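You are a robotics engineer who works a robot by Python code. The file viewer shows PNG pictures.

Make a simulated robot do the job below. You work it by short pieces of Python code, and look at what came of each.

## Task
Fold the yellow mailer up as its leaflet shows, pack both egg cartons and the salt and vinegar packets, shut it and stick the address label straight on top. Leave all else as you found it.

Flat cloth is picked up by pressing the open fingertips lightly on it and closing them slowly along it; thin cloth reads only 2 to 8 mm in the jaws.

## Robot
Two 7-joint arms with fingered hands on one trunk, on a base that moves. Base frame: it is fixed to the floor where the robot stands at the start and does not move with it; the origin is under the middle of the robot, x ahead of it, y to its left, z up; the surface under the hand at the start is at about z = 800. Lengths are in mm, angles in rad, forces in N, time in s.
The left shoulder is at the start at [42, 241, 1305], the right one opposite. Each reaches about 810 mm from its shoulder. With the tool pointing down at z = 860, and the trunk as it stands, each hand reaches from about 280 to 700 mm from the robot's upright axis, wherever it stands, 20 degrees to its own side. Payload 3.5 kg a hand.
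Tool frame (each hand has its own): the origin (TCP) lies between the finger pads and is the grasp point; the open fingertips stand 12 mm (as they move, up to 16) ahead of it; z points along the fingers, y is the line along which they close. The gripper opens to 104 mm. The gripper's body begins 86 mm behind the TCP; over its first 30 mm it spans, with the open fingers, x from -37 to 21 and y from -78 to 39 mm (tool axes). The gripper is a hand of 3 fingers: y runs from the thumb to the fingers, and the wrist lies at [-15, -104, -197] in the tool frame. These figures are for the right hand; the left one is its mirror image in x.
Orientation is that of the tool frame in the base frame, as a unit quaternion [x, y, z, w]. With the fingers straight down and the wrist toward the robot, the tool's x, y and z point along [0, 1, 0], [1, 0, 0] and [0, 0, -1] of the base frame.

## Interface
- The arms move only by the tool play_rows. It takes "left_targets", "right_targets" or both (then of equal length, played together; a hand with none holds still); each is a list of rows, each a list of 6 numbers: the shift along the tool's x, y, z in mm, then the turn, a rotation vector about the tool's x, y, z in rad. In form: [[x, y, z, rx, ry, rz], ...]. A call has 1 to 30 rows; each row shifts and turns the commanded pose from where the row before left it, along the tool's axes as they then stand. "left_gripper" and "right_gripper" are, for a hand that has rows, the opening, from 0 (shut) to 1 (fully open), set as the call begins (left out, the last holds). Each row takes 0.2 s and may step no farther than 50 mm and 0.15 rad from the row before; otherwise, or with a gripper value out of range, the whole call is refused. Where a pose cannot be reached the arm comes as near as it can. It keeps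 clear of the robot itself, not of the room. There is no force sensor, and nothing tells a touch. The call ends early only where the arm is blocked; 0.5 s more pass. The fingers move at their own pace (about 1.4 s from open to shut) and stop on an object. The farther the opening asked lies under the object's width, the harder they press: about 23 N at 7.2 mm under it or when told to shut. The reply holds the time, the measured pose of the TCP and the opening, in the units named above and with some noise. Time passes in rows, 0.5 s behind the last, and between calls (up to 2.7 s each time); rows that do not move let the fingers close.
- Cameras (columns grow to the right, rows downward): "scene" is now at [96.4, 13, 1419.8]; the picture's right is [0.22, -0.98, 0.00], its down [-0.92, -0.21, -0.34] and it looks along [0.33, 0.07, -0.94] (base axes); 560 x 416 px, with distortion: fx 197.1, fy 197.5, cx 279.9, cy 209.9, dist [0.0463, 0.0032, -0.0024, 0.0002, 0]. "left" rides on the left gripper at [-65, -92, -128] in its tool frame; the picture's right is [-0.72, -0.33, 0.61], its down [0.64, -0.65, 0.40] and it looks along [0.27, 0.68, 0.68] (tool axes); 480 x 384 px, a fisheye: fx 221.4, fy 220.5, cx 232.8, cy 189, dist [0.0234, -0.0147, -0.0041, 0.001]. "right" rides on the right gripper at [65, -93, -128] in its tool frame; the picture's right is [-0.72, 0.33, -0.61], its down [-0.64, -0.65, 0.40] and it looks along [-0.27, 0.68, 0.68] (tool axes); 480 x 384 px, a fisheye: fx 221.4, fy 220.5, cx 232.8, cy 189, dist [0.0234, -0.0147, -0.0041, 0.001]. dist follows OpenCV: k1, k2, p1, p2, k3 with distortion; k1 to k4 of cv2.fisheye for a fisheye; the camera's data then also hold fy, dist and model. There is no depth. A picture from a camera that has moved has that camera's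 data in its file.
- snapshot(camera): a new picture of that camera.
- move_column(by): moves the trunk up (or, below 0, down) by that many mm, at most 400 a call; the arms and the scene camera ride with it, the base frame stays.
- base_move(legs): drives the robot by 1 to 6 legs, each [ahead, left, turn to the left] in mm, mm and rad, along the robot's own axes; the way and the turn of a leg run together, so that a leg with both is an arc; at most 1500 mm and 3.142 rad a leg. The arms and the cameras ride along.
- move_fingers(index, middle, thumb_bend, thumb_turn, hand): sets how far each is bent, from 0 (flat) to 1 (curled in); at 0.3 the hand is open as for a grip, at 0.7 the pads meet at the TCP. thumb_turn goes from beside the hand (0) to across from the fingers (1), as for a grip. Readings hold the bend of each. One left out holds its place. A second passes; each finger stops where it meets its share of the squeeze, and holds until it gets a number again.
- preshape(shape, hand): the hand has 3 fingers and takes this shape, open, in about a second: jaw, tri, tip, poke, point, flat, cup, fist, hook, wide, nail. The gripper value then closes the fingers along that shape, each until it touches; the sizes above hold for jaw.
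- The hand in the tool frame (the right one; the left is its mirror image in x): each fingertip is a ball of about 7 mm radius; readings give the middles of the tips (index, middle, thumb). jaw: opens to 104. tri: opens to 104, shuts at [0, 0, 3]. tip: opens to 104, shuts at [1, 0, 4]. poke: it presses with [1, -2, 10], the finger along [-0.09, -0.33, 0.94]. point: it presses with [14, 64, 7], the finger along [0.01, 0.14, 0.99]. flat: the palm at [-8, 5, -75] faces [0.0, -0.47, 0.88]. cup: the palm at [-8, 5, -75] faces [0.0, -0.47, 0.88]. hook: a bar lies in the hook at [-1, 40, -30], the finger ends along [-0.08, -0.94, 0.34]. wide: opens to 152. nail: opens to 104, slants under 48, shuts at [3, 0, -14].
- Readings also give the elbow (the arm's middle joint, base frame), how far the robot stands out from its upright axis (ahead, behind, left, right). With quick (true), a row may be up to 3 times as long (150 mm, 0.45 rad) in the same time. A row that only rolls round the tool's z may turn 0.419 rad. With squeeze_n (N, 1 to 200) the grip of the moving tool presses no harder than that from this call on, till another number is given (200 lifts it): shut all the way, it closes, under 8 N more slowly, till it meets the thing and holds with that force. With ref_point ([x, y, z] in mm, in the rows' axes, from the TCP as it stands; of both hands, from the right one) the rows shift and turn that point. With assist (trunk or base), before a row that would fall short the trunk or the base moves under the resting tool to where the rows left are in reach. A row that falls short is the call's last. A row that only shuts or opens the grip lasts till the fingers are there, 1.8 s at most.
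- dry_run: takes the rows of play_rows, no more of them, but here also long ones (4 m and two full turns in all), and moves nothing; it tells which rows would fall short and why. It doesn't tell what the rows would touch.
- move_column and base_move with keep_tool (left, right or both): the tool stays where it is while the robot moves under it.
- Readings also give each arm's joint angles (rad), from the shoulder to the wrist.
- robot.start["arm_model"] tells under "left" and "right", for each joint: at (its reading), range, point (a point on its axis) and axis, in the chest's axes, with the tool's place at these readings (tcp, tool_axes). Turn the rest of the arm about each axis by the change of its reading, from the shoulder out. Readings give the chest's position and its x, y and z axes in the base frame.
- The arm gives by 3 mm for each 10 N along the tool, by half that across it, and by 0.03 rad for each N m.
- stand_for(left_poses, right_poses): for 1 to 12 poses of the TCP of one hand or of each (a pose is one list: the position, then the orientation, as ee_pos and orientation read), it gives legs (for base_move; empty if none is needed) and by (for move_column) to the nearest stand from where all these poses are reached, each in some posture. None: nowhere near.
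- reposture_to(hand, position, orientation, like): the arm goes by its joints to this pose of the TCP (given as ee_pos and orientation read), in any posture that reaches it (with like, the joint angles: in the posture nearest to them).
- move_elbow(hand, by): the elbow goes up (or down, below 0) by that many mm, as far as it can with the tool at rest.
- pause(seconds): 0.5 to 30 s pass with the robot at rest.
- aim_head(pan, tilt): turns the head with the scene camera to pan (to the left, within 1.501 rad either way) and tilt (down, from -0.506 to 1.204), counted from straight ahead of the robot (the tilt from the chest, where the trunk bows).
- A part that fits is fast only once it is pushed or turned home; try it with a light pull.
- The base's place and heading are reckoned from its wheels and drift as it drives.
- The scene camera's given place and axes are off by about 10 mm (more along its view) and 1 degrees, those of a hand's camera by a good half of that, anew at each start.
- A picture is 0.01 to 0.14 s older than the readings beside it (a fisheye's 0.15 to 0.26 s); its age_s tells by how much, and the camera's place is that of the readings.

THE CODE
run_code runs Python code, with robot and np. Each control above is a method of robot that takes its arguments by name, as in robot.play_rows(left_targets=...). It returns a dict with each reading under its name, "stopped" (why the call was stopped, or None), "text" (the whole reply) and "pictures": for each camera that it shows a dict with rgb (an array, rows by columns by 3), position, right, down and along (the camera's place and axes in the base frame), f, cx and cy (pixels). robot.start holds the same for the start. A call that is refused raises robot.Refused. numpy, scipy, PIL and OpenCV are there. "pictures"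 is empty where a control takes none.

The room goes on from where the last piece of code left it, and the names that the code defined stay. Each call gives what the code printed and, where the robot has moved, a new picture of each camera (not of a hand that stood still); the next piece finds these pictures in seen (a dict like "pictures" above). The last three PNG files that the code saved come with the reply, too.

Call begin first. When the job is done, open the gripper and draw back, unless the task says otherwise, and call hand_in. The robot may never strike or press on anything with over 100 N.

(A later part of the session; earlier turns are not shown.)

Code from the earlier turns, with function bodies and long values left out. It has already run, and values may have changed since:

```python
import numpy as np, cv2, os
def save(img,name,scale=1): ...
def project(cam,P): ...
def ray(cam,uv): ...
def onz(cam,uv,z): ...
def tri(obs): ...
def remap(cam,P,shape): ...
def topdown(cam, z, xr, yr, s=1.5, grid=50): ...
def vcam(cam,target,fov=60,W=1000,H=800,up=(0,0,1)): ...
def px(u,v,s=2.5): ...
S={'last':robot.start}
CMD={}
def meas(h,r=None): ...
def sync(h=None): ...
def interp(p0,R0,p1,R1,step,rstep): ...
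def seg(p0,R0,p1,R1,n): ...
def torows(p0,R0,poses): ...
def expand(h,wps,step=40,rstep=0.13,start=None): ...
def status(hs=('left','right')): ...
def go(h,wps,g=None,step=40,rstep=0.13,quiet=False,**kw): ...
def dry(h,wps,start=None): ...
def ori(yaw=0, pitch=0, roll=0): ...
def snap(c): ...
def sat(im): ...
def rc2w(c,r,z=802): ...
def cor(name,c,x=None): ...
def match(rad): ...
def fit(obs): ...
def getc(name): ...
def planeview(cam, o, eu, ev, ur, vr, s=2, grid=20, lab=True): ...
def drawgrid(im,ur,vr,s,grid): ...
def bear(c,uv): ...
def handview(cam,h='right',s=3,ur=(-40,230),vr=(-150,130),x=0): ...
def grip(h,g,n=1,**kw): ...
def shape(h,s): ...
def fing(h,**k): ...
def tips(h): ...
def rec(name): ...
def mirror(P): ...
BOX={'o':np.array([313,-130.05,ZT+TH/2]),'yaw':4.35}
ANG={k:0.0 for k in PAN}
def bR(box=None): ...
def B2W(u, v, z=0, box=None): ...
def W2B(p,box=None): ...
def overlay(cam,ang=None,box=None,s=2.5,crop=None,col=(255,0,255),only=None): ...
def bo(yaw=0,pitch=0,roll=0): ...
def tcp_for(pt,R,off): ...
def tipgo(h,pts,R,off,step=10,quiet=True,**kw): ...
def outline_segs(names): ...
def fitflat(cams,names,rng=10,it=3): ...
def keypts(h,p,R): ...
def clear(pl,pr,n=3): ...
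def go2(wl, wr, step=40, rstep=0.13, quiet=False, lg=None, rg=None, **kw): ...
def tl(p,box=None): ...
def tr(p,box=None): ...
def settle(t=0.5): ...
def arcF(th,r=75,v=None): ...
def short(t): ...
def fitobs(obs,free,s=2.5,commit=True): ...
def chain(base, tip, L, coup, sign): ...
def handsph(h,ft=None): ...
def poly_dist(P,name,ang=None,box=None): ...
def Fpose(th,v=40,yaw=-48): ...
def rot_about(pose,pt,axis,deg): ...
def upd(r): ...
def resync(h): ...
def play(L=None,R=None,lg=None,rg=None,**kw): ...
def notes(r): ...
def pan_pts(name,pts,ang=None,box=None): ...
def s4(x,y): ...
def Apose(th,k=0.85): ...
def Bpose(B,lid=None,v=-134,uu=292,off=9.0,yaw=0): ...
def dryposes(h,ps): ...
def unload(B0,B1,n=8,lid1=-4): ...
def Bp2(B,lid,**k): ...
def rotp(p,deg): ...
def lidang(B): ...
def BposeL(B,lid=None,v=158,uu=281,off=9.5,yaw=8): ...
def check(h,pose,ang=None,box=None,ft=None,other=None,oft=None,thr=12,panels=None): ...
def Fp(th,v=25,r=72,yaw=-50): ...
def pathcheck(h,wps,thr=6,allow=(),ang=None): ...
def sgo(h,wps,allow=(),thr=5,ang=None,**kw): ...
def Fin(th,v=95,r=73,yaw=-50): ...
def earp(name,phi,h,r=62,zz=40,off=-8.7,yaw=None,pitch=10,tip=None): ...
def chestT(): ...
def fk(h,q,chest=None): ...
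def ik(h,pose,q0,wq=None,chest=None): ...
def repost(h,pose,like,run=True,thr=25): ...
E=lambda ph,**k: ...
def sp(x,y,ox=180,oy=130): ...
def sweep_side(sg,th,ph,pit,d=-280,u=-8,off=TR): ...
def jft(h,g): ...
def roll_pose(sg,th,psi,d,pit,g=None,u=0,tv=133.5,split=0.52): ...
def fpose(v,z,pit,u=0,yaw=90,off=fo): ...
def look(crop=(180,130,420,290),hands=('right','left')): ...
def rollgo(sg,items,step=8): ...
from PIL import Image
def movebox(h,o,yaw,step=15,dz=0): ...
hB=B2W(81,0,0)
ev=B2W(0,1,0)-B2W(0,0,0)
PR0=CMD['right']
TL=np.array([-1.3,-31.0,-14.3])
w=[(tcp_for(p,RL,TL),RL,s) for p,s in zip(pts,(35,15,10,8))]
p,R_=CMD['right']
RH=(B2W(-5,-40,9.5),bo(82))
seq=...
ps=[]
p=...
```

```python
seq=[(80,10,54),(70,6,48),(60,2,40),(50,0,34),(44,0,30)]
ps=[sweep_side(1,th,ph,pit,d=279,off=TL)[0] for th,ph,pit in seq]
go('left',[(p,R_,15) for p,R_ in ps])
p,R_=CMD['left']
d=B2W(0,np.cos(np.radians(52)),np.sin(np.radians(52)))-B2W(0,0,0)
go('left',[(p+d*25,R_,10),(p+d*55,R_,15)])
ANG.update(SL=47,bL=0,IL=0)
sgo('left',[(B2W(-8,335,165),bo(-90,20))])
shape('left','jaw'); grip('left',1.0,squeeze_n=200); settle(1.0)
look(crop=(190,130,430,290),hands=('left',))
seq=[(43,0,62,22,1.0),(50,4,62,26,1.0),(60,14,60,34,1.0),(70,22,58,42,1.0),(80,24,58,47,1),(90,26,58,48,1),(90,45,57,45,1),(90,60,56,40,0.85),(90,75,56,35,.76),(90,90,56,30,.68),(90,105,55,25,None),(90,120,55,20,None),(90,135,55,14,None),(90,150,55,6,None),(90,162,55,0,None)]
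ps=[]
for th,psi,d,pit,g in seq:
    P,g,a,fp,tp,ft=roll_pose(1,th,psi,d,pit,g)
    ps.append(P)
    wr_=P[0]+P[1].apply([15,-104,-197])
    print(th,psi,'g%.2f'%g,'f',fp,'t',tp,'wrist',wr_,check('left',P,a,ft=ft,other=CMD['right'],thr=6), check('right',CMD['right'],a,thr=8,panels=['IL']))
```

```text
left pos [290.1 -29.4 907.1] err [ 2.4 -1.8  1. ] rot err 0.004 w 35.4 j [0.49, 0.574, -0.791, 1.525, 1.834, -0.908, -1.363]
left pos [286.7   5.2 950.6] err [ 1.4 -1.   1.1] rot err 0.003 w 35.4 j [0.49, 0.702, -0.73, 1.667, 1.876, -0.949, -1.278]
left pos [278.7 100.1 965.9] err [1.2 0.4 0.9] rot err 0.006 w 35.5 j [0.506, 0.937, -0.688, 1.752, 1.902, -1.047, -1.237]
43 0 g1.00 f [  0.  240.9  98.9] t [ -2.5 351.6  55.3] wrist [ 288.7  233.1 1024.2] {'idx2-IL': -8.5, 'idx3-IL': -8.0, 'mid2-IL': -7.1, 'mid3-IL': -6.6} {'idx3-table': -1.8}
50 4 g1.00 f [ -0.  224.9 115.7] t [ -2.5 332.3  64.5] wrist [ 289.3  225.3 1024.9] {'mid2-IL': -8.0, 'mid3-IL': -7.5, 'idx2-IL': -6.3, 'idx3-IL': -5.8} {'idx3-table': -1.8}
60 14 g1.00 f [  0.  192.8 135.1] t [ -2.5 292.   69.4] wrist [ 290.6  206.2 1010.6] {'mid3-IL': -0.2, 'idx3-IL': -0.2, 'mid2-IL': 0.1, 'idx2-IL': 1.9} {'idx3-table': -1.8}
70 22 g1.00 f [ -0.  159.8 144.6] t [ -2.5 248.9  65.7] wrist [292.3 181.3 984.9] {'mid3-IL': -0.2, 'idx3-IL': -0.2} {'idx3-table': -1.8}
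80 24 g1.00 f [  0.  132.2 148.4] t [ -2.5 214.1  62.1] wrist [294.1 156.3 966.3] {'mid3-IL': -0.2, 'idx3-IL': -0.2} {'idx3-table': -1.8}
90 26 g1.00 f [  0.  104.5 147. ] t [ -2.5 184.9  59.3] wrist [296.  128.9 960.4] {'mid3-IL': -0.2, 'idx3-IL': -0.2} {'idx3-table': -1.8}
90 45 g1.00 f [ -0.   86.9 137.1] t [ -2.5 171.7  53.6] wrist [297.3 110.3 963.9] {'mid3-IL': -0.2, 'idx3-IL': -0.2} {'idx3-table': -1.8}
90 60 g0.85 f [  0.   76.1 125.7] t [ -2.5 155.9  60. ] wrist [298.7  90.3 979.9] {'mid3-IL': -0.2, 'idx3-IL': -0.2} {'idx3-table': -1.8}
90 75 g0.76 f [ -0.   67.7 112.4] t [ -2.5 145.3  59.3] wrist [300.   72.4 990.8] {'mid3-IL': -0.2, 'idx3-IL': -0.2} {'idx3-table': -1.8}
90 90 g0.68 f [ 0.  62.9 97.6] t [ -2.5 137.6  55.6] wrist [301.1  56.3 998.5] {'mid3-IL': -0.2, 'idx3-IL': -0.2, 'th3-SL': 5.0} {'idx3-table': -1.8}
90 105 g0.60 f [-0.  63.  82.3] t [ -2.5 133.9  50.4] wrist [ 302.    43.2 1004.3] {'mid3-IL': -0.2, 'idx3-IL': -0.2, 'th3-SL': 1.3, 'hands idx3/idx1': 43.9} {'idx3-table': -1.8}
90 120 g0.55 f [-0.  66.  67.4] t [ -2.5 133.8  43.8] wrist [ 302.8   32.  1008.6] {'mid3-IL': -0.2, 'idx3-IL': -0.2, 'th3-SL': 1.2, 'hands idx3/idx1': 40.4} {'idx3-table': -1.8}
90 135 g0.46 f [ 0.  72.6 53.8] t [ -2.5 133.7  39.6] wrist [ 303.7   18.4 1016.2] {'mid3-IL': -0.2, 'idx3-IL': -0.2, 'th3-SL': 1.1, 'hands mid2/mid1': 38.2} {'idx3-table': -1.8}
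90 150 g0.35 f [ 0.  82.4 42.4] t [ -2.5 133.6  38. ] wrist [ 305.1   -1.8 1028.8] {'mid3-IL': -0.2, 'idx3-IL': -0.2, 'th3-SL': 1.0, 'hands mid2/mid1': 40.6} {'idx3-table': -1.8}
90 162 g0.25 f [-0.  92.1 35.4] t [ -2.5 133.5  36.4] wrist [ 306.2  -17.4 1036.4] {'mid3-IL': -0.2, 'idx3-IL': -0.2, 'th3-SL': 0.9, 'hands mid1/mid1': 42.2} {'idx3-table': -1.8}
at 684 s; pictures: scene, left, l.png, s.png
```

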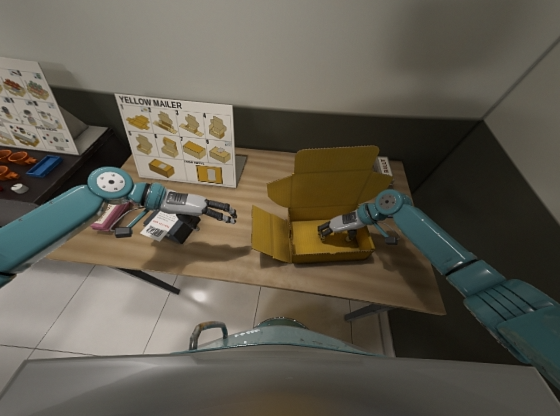

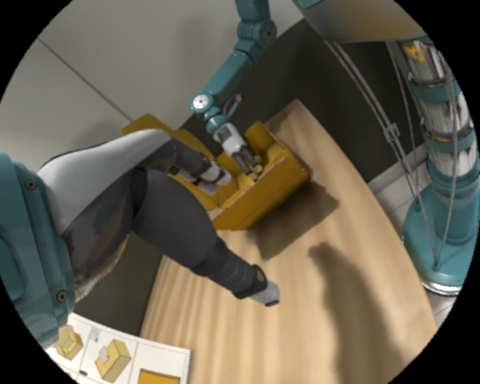

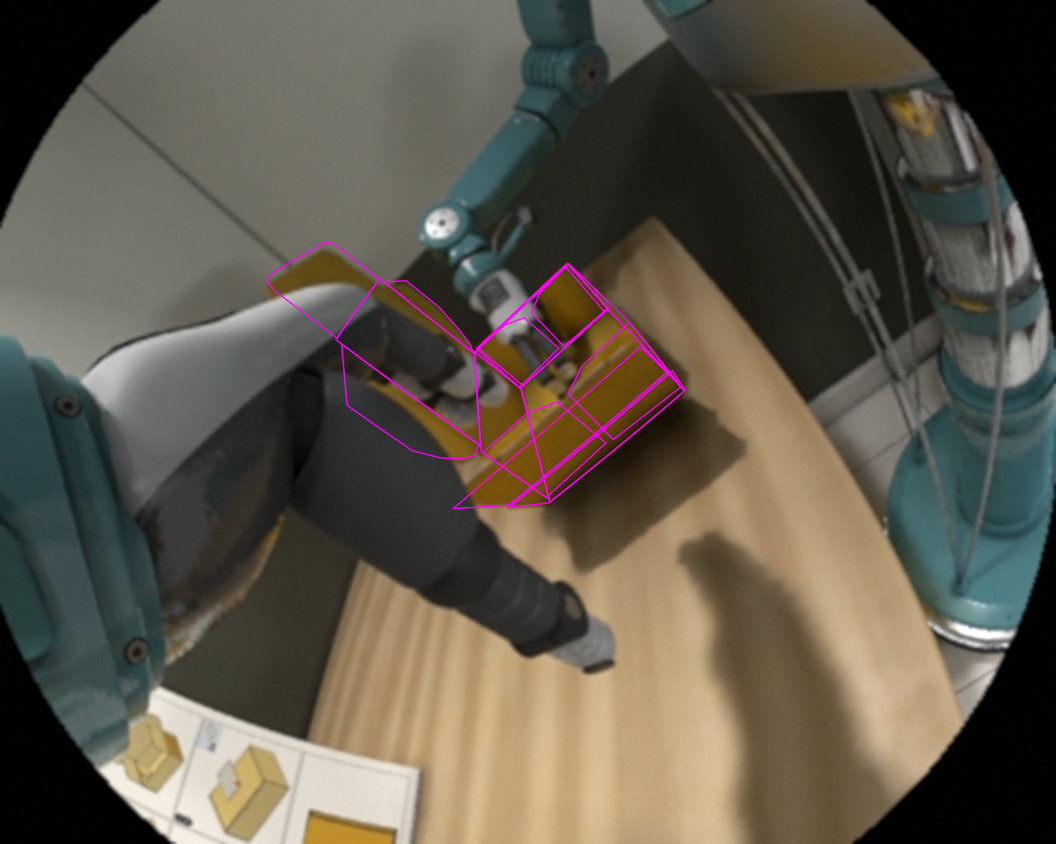

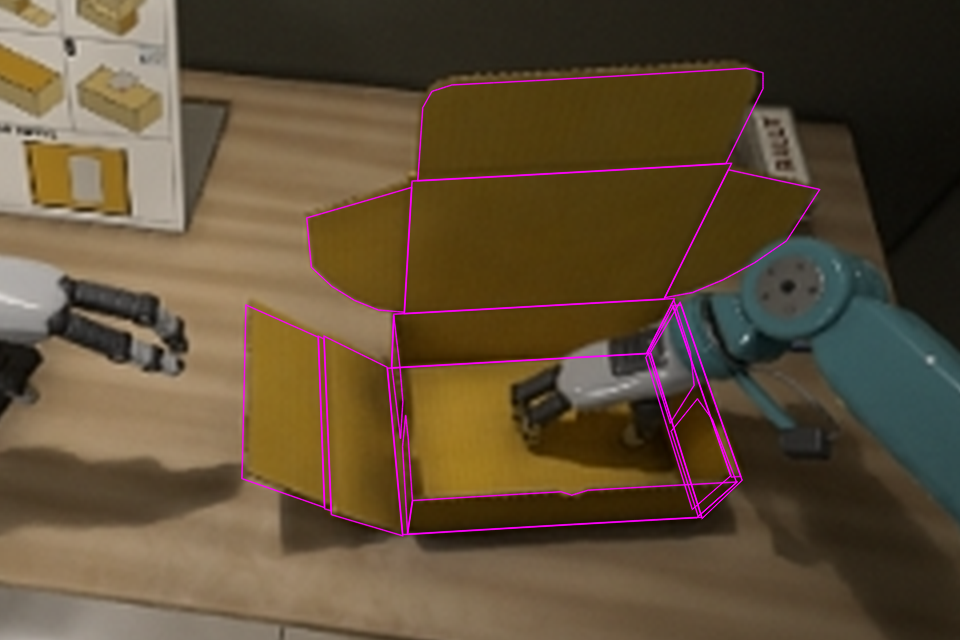

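```python
fol=np.array([2.5,59,4])
w=[fpose(272,125,20,yaw=-90,off=fol)+(20,),fpose(262,100,21,yaw=-90,off=fol)+(15,)]
sgo('left',w)
go('left',[(p,R_,12) for p,R_ in ps[0:6]])
rollgo(1,seq[6:10])
look(crop=(190,130,430,290))
```

```text
left pos [285.2  83.  882.8] err [ 1.1 -0.6  0.2] rot err 0.002 w 97.9 j [0.456, 0.763, -0.724, 1.503, 1.866, -1.028, -1.443]
left pos [297.1 -88.3 907. ] err [ 1.  -0.7  1.2] rot err 0.005 w 97.9 j [0.433, 0.339, -0.679, 1.237, 2.093, -1.012, -1.756]
left pos [ 299.7 -104.   898.7] err [ 2.5 -0.9  0.5] rot err 0.003 w 98.0 j [0.456, 0.316, -0.716, 1.236, 2.035, -0.963, -1.71]
left pos [ 301.3 -116.7  896.8] err [ 3.2 -0.1  1. ] rot err 0.009 w 91.6 j [0.494, 0.318, -0.784, 1.281, 1.939, -0.887, -1.588]
left pos [ 301.5 -125.8  890.5] err [2.7 0.5 1.5] rot err 0.005 w 78.2 j [0.538, 0.318, -0.859, 1.307, 1.829, -0.824, -1.464]
left pos [ 301.4 -133.3  881.5] err [ 2.1 -0.5  1.6] rot err 0.009 w 67.6 j [0.581, 0.311, -0.929, 1.314, 1.726, -0.784, -1.347]
[array([-6.4, 62.3, 99.2]), array([10.5, 62.9, 99.6]), array([ -0.4, 135.7,  57.6])]
at 695 s; pictures: scene, left, r.png, l.png, s.png
```

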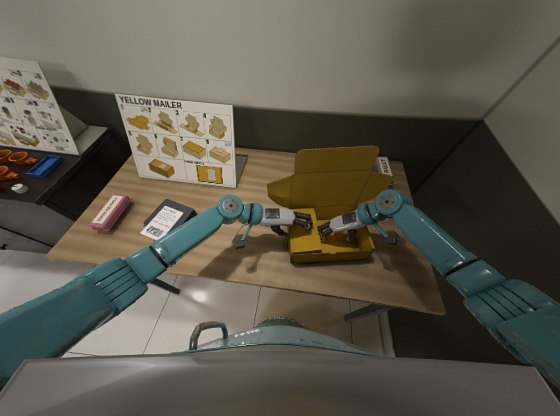

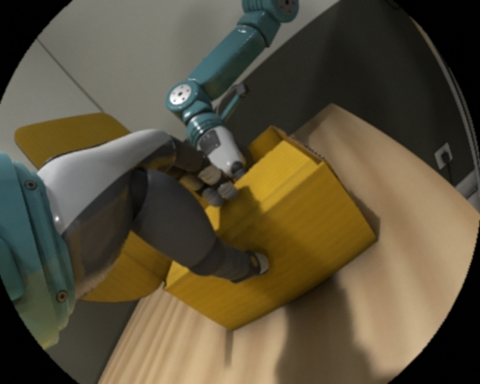

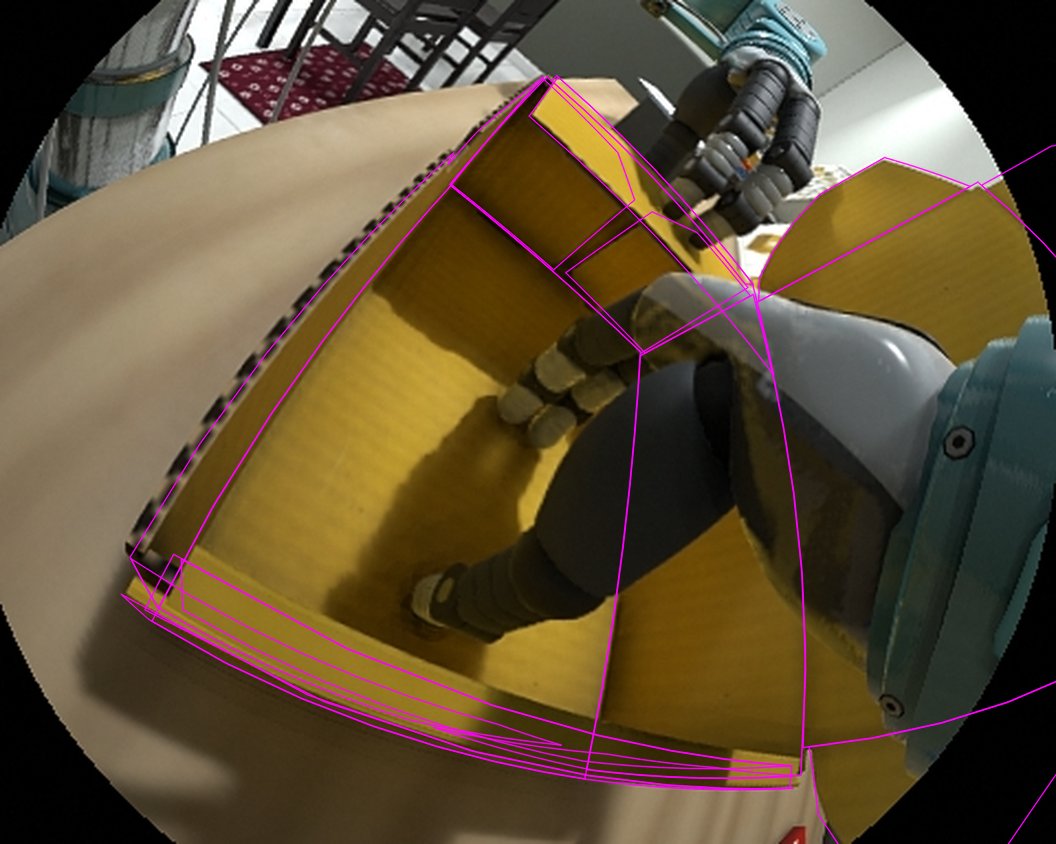

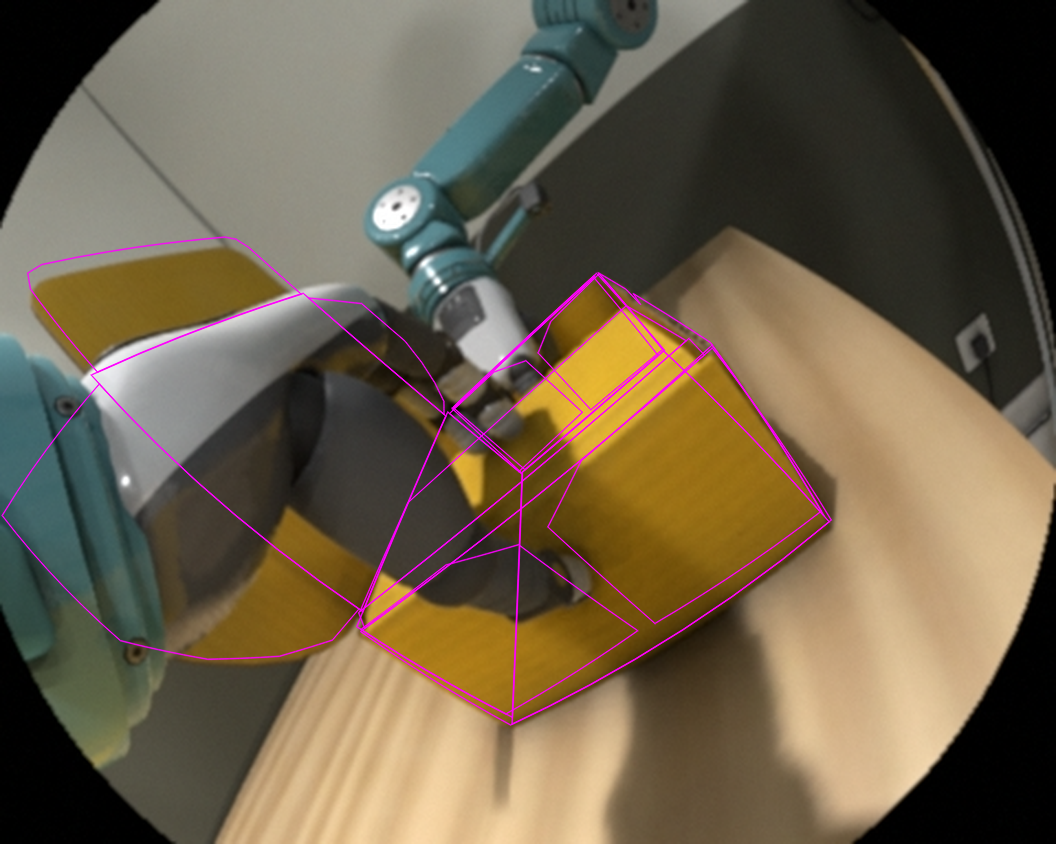

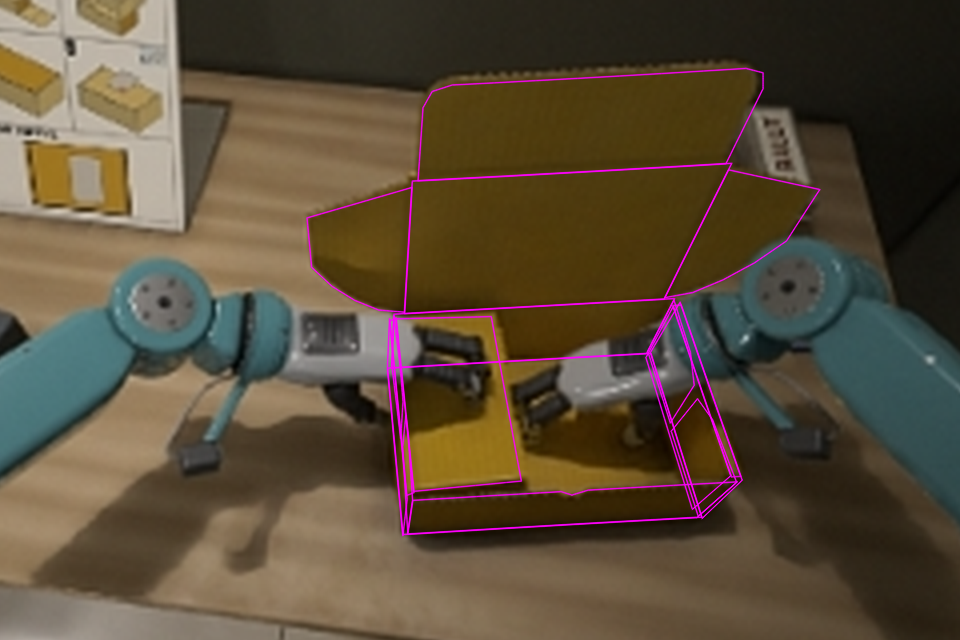

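```python
rollgo(1,seq[10:13])
rollgo(1,seq[13:15])
grip('left',0.0,squeeze_n=200); settle(0.5)
status(); print([W2B(t) for t in tips('left')])
look(crop=(190,130,430,290))
```

```text
left pos [ 303.7 -133.8  871. ] err [4.3 1.1 1.3] rot err 0.007 w 49.9 j [0.644, 0.318, -1.025, 1.318, 1.644, -0.745, -1.213]
left pos [ 301.5 -135.7  860.2] err [ 2.2 -1.9  1.1] rot err 0.005 w 55.5 j [0.679, 0.304, -1.08, 1.309, 1.552, -0.74, -1.114]
left pos [ 301.7 -132.8  851.3] err [ 2.6 -1.9  1.1] rot err 0.001 w 48.5 j [0.731, 0.29, -1.147, 1.307, 1.429, -0.763, -0.962]
[array([-6.3, 67.7, 55.7]), array([11.3, 67.5, 55.6]), array([  0.5, 127.6,  41.8])]
left pos [ 300.6 -127.9  845.1] err [ 1.8 -1.4  1.3] rot err 0.006 w 40.6 j [0.791, 0.26, -1.216, 1.302, 1.281, -0.826, -0.777]
left pos [ 300.1 -123.7  841. ] err [ 1.6 -1.6  1.6] rot err 0.005 w 32.9 j [0.831, 0.23, -1.262, 1.295, 1.187, -0.89, -0.663]
[array([-6.5, 87.1, 38.5]), array([10. , 87.3, 38.1]), array([ -0.6, 127.5,  40.2])]
left pos [ 299.5 -122.1  840.1] err [1.  0.  0.7] rot err 0.005 w 24.0 j [0.831, 0.232, -1.262, 1.295, 1.187, -0.892, -0.663]
right pos [ 310.  -274.3  813.6] err [ 3.4 -0.1  4.1] rot err 0.011 w 69.2 j [0.468, 0.524, -0.597, 1.33, 1.278, -1.208, -1.293]
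[array([-7.8, 94. , 36.8]), array([ 9.1, 93.4, 37. ]), array([ -1.8, 127.3,  38.5])]
at 701 s; pictures: scene, left, r.png, l.png, s.png
```

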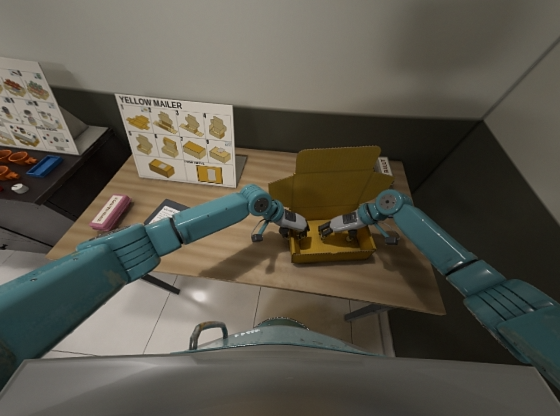

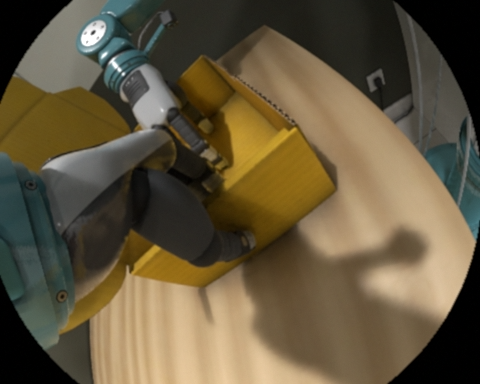

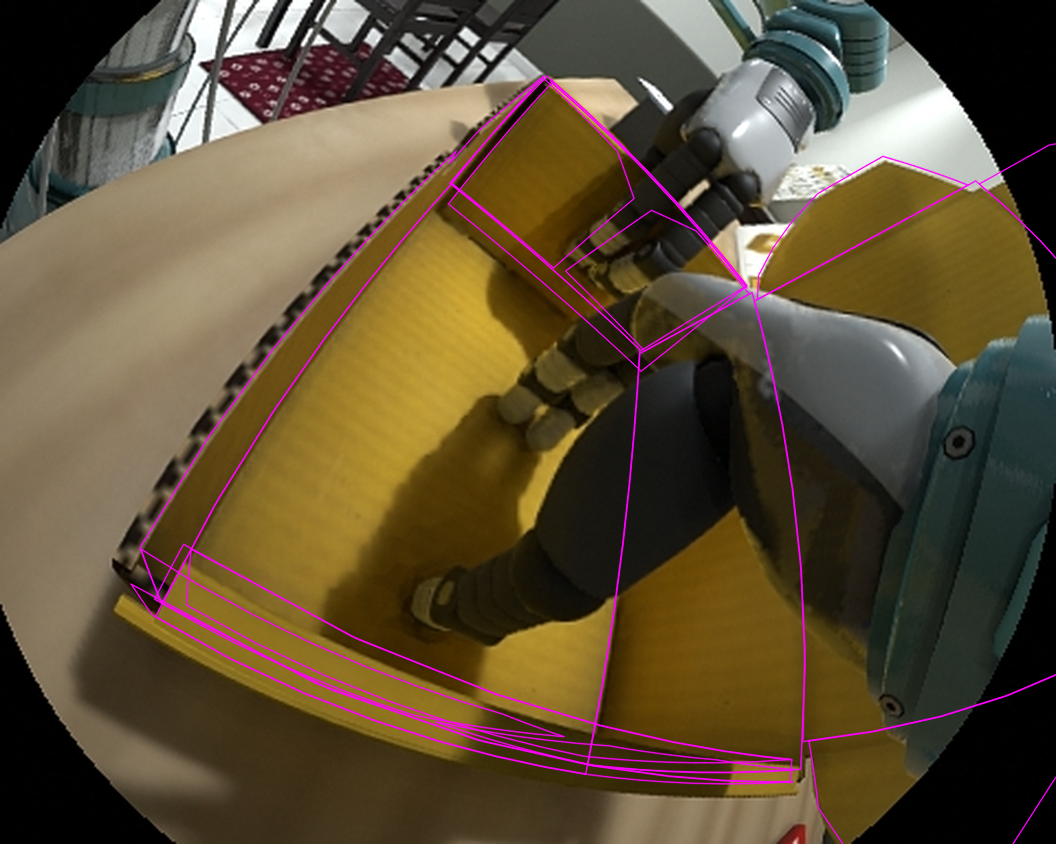

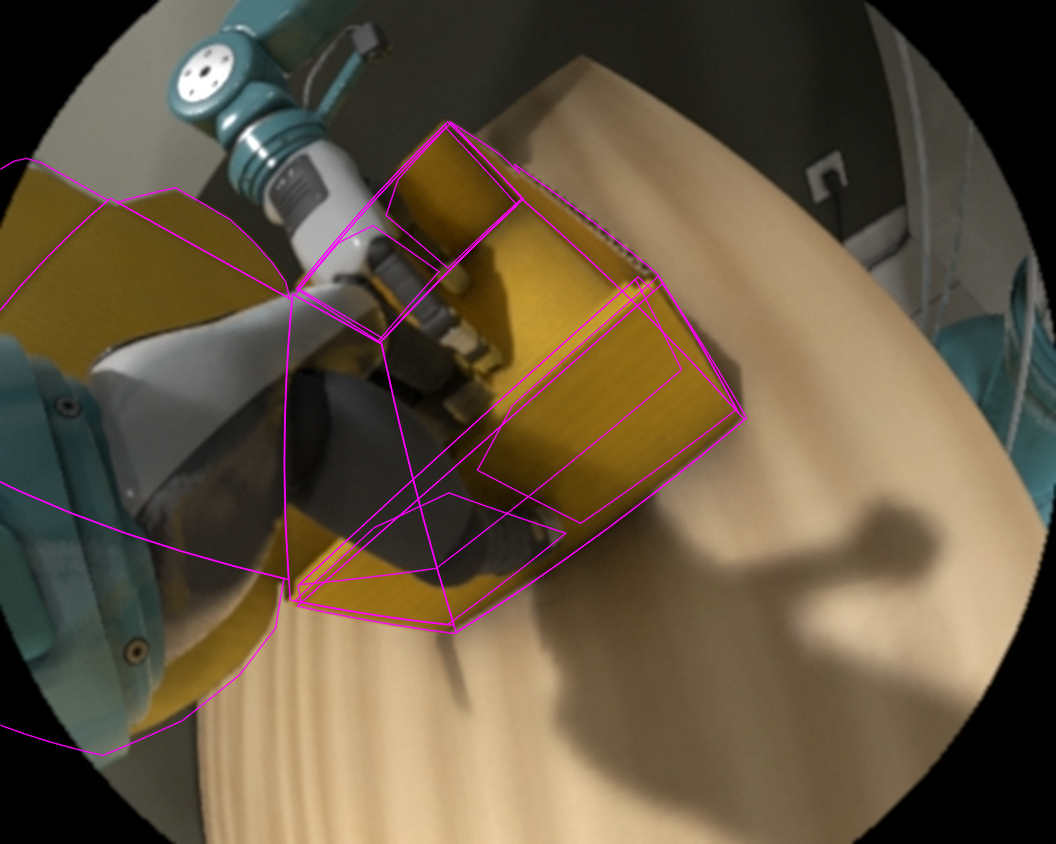

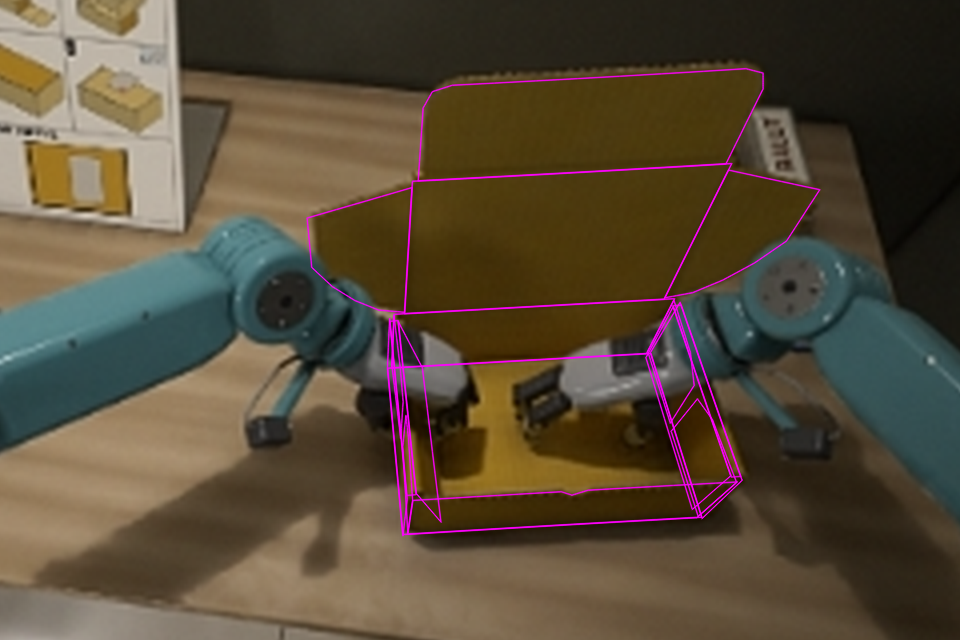

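```python
ev=B2W(0,1,0)-B2W(0,0,0)
pt=tips('left')[2].copy()
BOX['o']=BOX['o']-ev*3.5
off=np.array(S['last']['left_fingertips'][2])
for pit in (4,8,12,15,18,21):
    R_=bo(-90,pit)
    go('left',[(tcp_for(pt-[1,0,0.5],R_,off),R_,3)],quiet=True)
    settle(0.6)
    print(pit,S['last']['left_width'],[W2B(t) for t in tips('left')])
look(crop=(190,130,430,290),hands=('left',))
snap('right')
Image.fromarray(getc('right')['rgb'][20:180,180:350]).resize((1020,960),Image.BICUBIC).save('r.png')
```

```text
4 23.3 [array([-6.9, 98.2, 39. ]), array([ 9.3, 97.3, 38.8]), array([ -1.3, 130.8,  37.9])]
8 22.5 [array([-7. , 99.9, 39.5]), array([10.3, 99.6, 40.4]), array([ -0.6, 129.7,  38.1])]
12 21.1 [array([ -5.6, 102. ,  41.3]), array([ 11.1, 101. ,  41.8]), array([ -0.6, 129.1,  36.6])]
15 20.7 [array([ -5.1, 103.1,  43.3]), array([ 11.6, 102. ,  43.9]), array([ -0. , 129.9,  37.2])]
18 20.3 [array([ -5.2, 103.4,  44.5]), array([ 11.5, 102.4,  45.2]), array([ -0.2, 130.1,  37.7])]
21 21.0 [array([ -6.5, 106. ,  45.1]), array([  9.8, 105.3,  45.8]), array([ -0.3, 130. ,  37.2])]
at 708 s; pictures: scene, left, l.png, s.png, r.png
```

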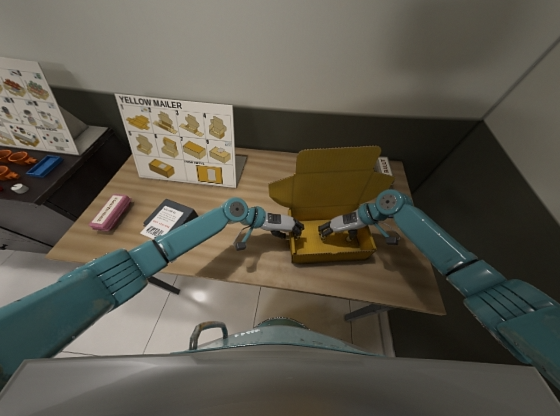

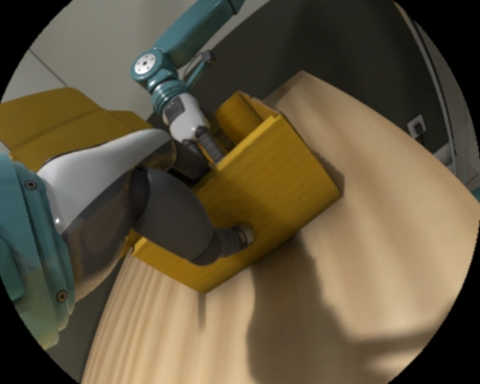

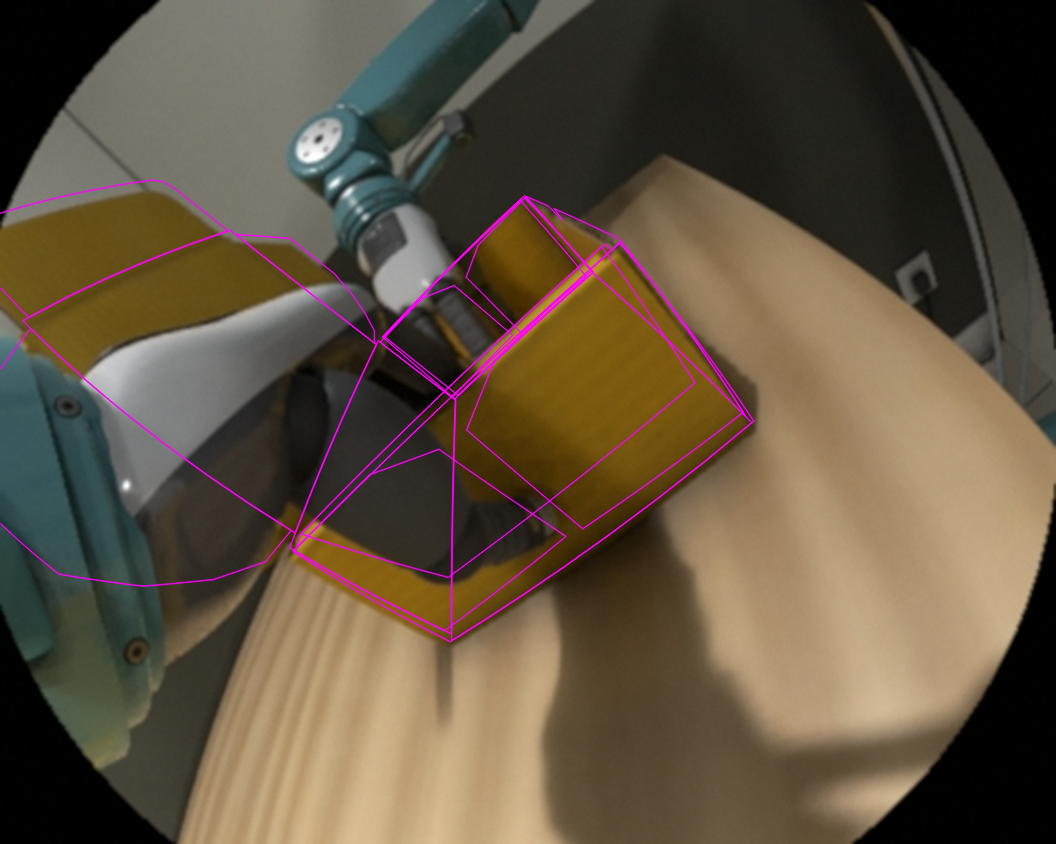

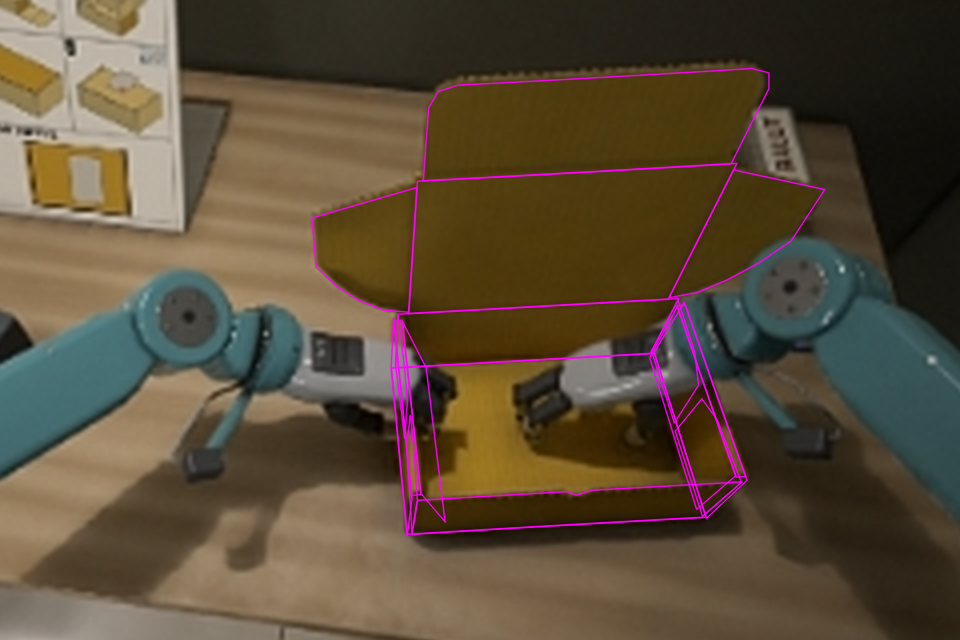

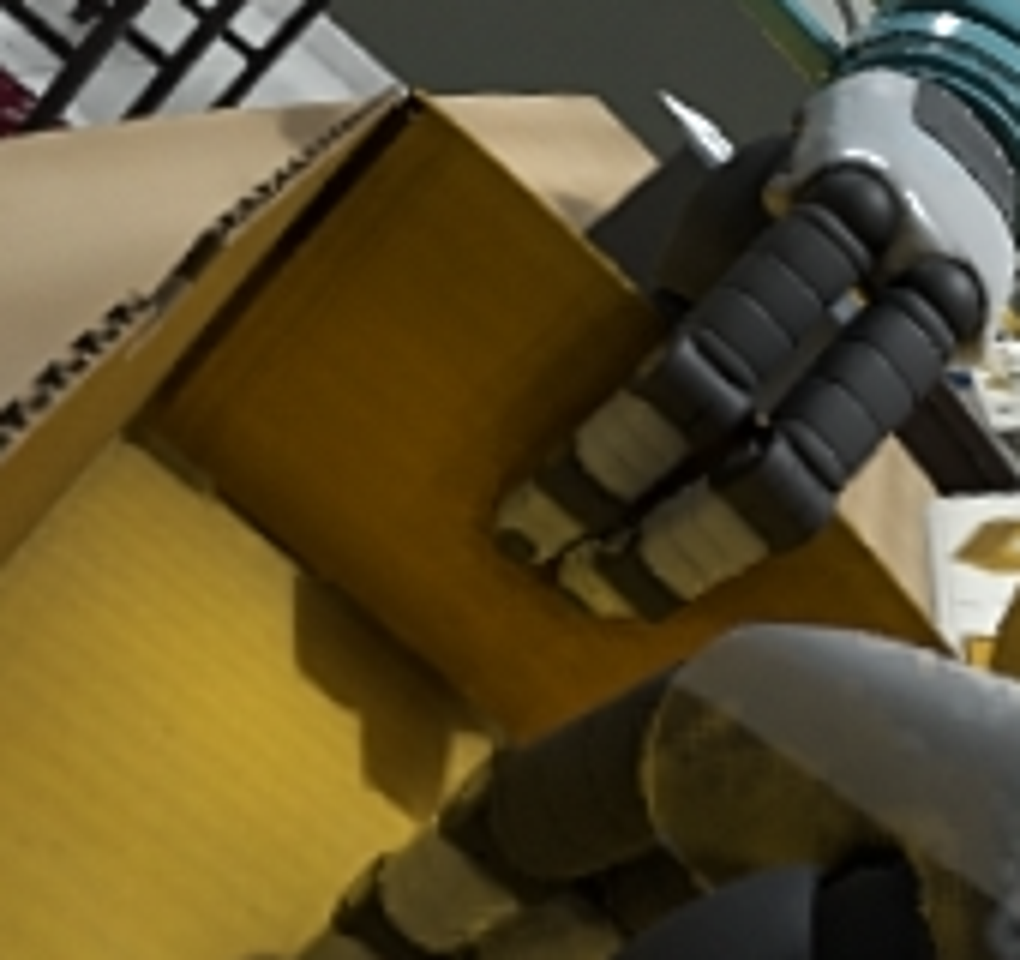

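```python
for pit,dv in ((24,1),(27,2),(27,3.5)):
    R_=bo(-90,pit)
    go('left',[(tcp_for(pt-[1,0,0.5]+ev*dv,R_,off),R_,3)],quiet=False)
    settle(0.6)
    print(pit,S['last']['left_width'],[W2B(t) for t in tips('left')])
    if W2B(tips('left')[0])[1]>109.5: break
snap('right')
Image.fromarray(getc('right')['rgb'][20:180,180:350]).resize((1020,960),Image.BICUBIC).save('r.png')
```

```text
left pos [ 298.7 -119.9  843. ] err [ 0.5 -0.7 -2.6] rot err 0.013 w 20.2 j [0.613, 0.311, -1.009, 1.241, 1.672, -0.766, -1.311]
24 16.0 [array([ -7.1, 107.1,  44. ]), array([  7.5, 106.9,  46.5]), array([ -2.2, 128.4,  36.7])]
left pos [ 299.3 -117.9  842.2] err [ 1.2 -0.1 -4.1] rot err 0.016 w 15.9 j [0.583, 0.305, -0.967, 1.222, 1.733, -0.782, -1.407]
27 15.9 [array([ -5.9, 107.7,  44.2]), array([  8.7, 107.6,  46.7]), array([ -1. , 128. ,  35.9])]
left pos [ 298.8 -116.8  842.3] err [ 0.8 -0.5 -4. ] rot err 0.016 w 15.7 j [0.581, 0.309, -0.965, 1.225, 1.735, -0.782, -1.405]
27 13.2 [array([ -8.4, 110.8,  46.6]), array([  8.5, 110. ,  47.5]), array([ -0.7, 128.5,  38.8])]
at 711 s; pictures: scene, left, r.png
```

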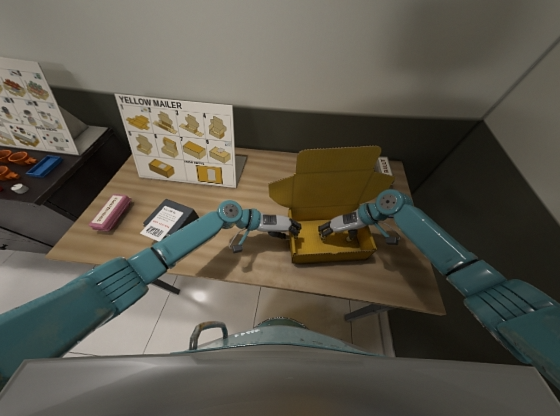

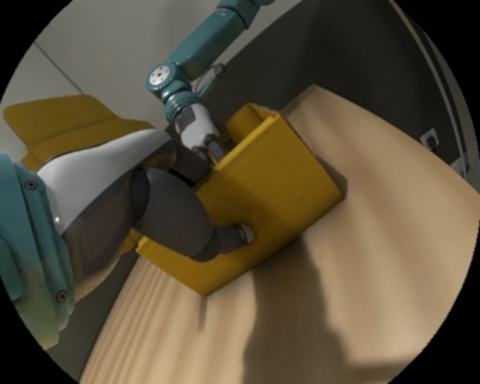

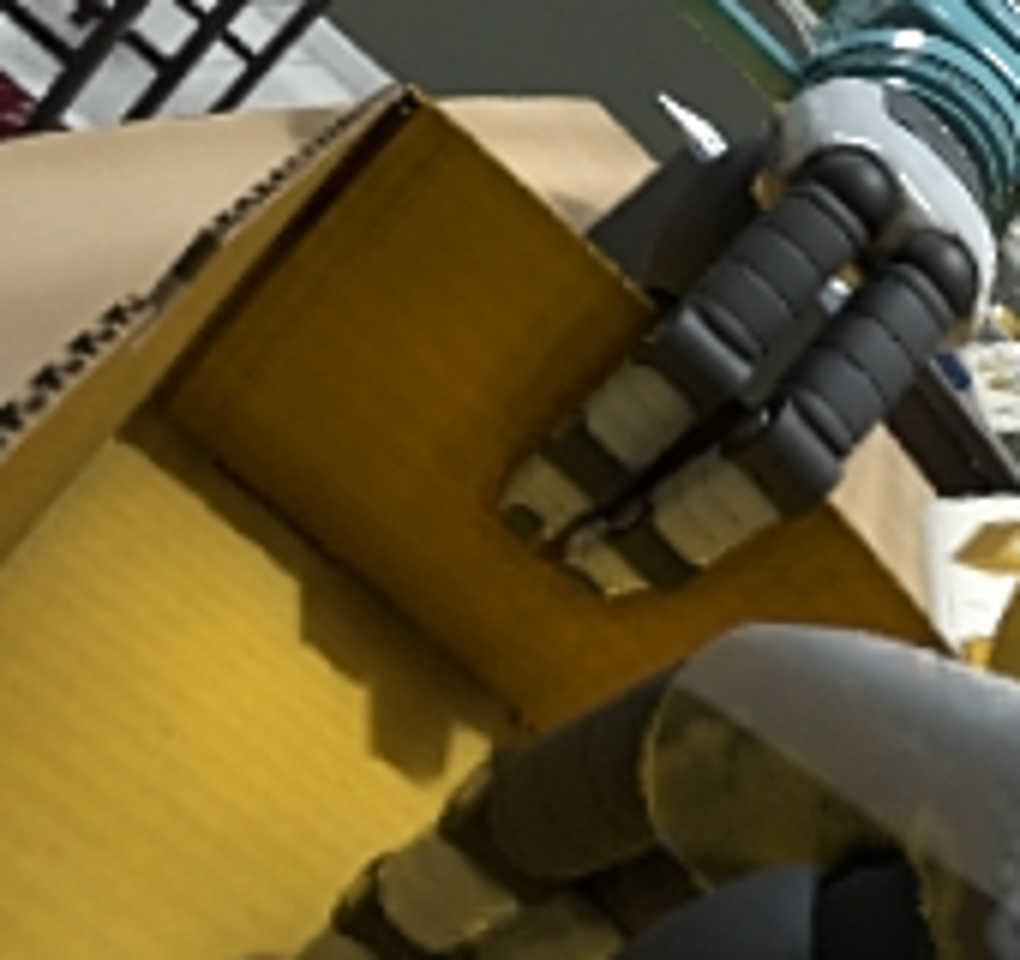

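```python
pt2=B2W(-2,129.5,38)
off2=np.array(S['last']['left_fingertips'][2])
for pit in (21,15,10,6):
    R_=bo(-90,pit)
    go('left',[(tcp_for(pt2,R_,off2),R_,3)])
print(S['last']['left_width'],[W2B(t) for t in tips('left')])
snap('right')
Image.fromarray(getc('right')['rgb'][20:180,180:350]).resize((850,800),Image.BICUBIC).save('r0.png')
grip('left',0.25)
settle(1.0)
snap('right')
Image.fromarray(getc('right')['rgb'][20:180,180:350]).resize((850,800),Image.BICUBIC).save('r.png')
ANG.update(SL=90,bL=90,IL=90)
```

```text
left pos [ 300.5 -118.3  842.9] err [ 2.4 -1.3  0.3] rot err 0.004 w 12.5 j [0.656, 0.328, -1.077, 1.267, 1.641, -0.733, -1.23]
left pos [ 300.3 -118.8  842.4] err [ 2.2 -1.4  0.8] rot err 0.004 w 12.3 j [0.721, 0.326, -1.161, 1.302, 1.494, -0.735, -1.026]
left pos [ 301.2 -118.9  842.8] err [ 3.1 -1.2  2. ] rot err 0.004 w 12.0 j [0.768, 0.311, -1.21, 1.314, 1.395, -0.766, -0.89]
left pos [ 301.2 -119.2  842.6] err [ 3.1 -1.3  2.4] rot err 0.003 w 12.0 j [0.803, 0.293, -1.246, 1.321, 1.311, -0.799, -0.785]
12.0 [array([ -4.6, 110.1,  41.7]), array([ 11.1, 108.5,  42.5]), array([  0.4, 127.5,  38.8])]
at 716 s; pictures: scene, left, r0.png, r.png
```

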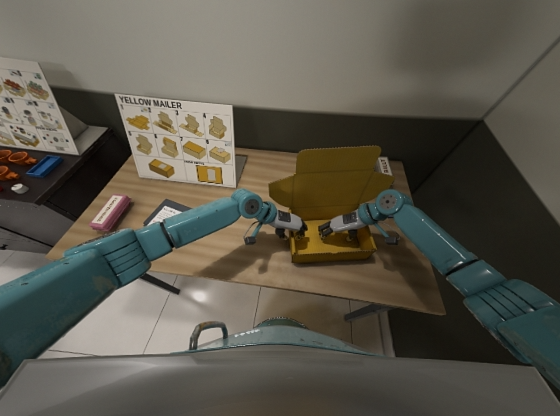

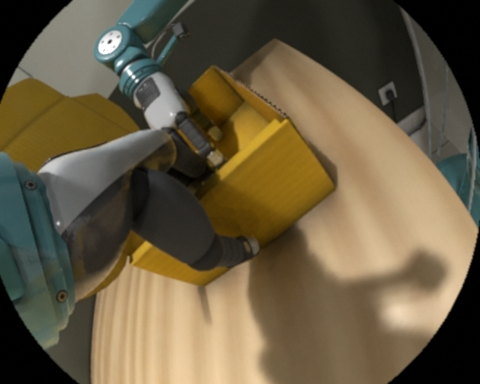

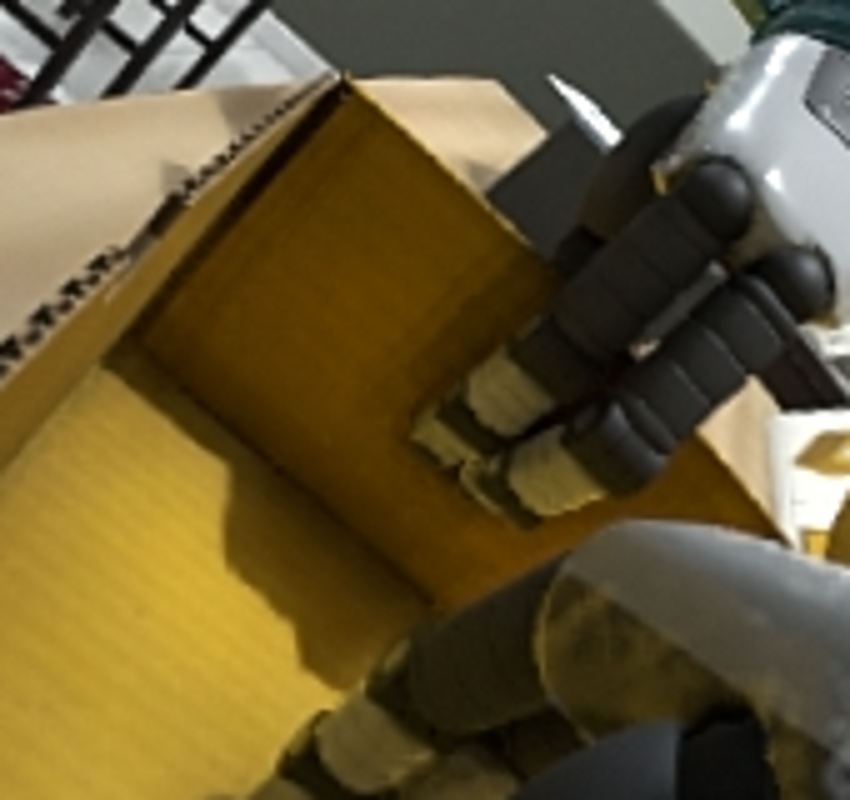

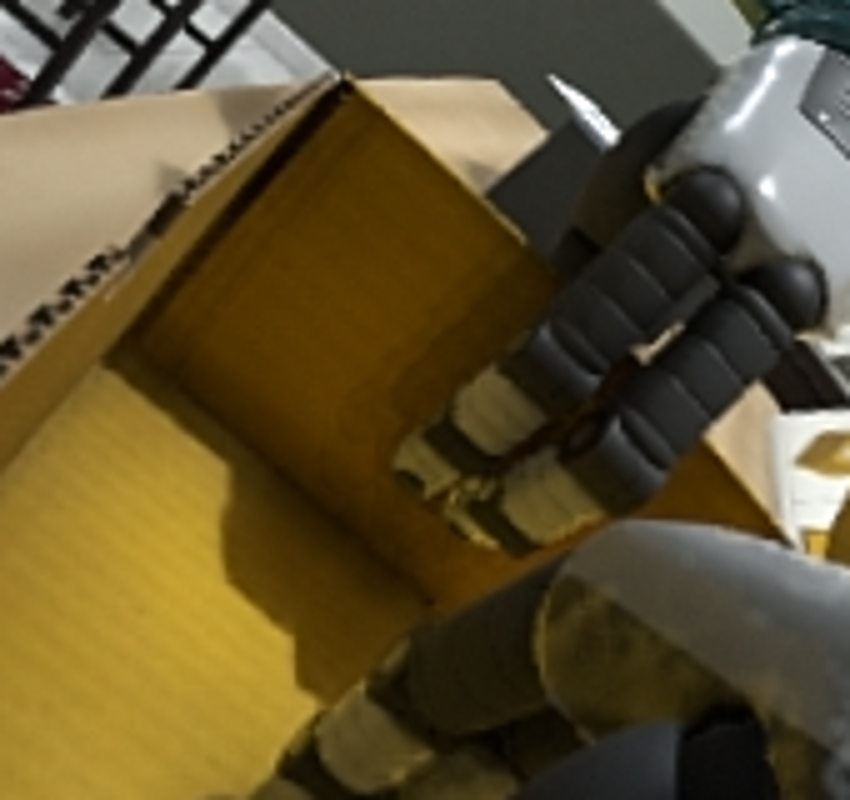

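```python
grip('left',0.5)
p,R_=CMD['left']
go('left',[(p+[0,0,40],bo(-90,3),15),(p+[0,0,90],bo(-90,3),20),(B2W(-30,220,190),bo(-60,0))])
p,R_=CMD['right']
go('right',[(p+[0,0,30],R_,10),(p+[0,0,115],R_,25)])
sgo('right',[(B2W(-20,-150,170),bo(70))])
look(crop=(230,130,470,290))
```

```text
left pos [265.9 -20.9 992.1] err [ 2.1 -0.8  2.1] rot err 0.002 w 51.4 j [0.857, 0.689, -1.117, 2.157, 0.845, -1.182, 0.312]
right pos [ 307.3 -276.   924.3] err [ 0.7 -1.8 -0.2] rot err 0.005 w 71.6 j [0.531, 0.646, -0.545, 1.665, 1.319, -1.393, -1.004]
right pos [ 299.4 -390.9  969.9] err [-0.2 -2.4 -0.1] rot err 0.006 w 71.7 j [0.398, 0.911, -0.307, 1.724, 1.503, -1.384, -0.979]
at 722 s; pictures: scene, right, left, r.png, l.png, s.png
```

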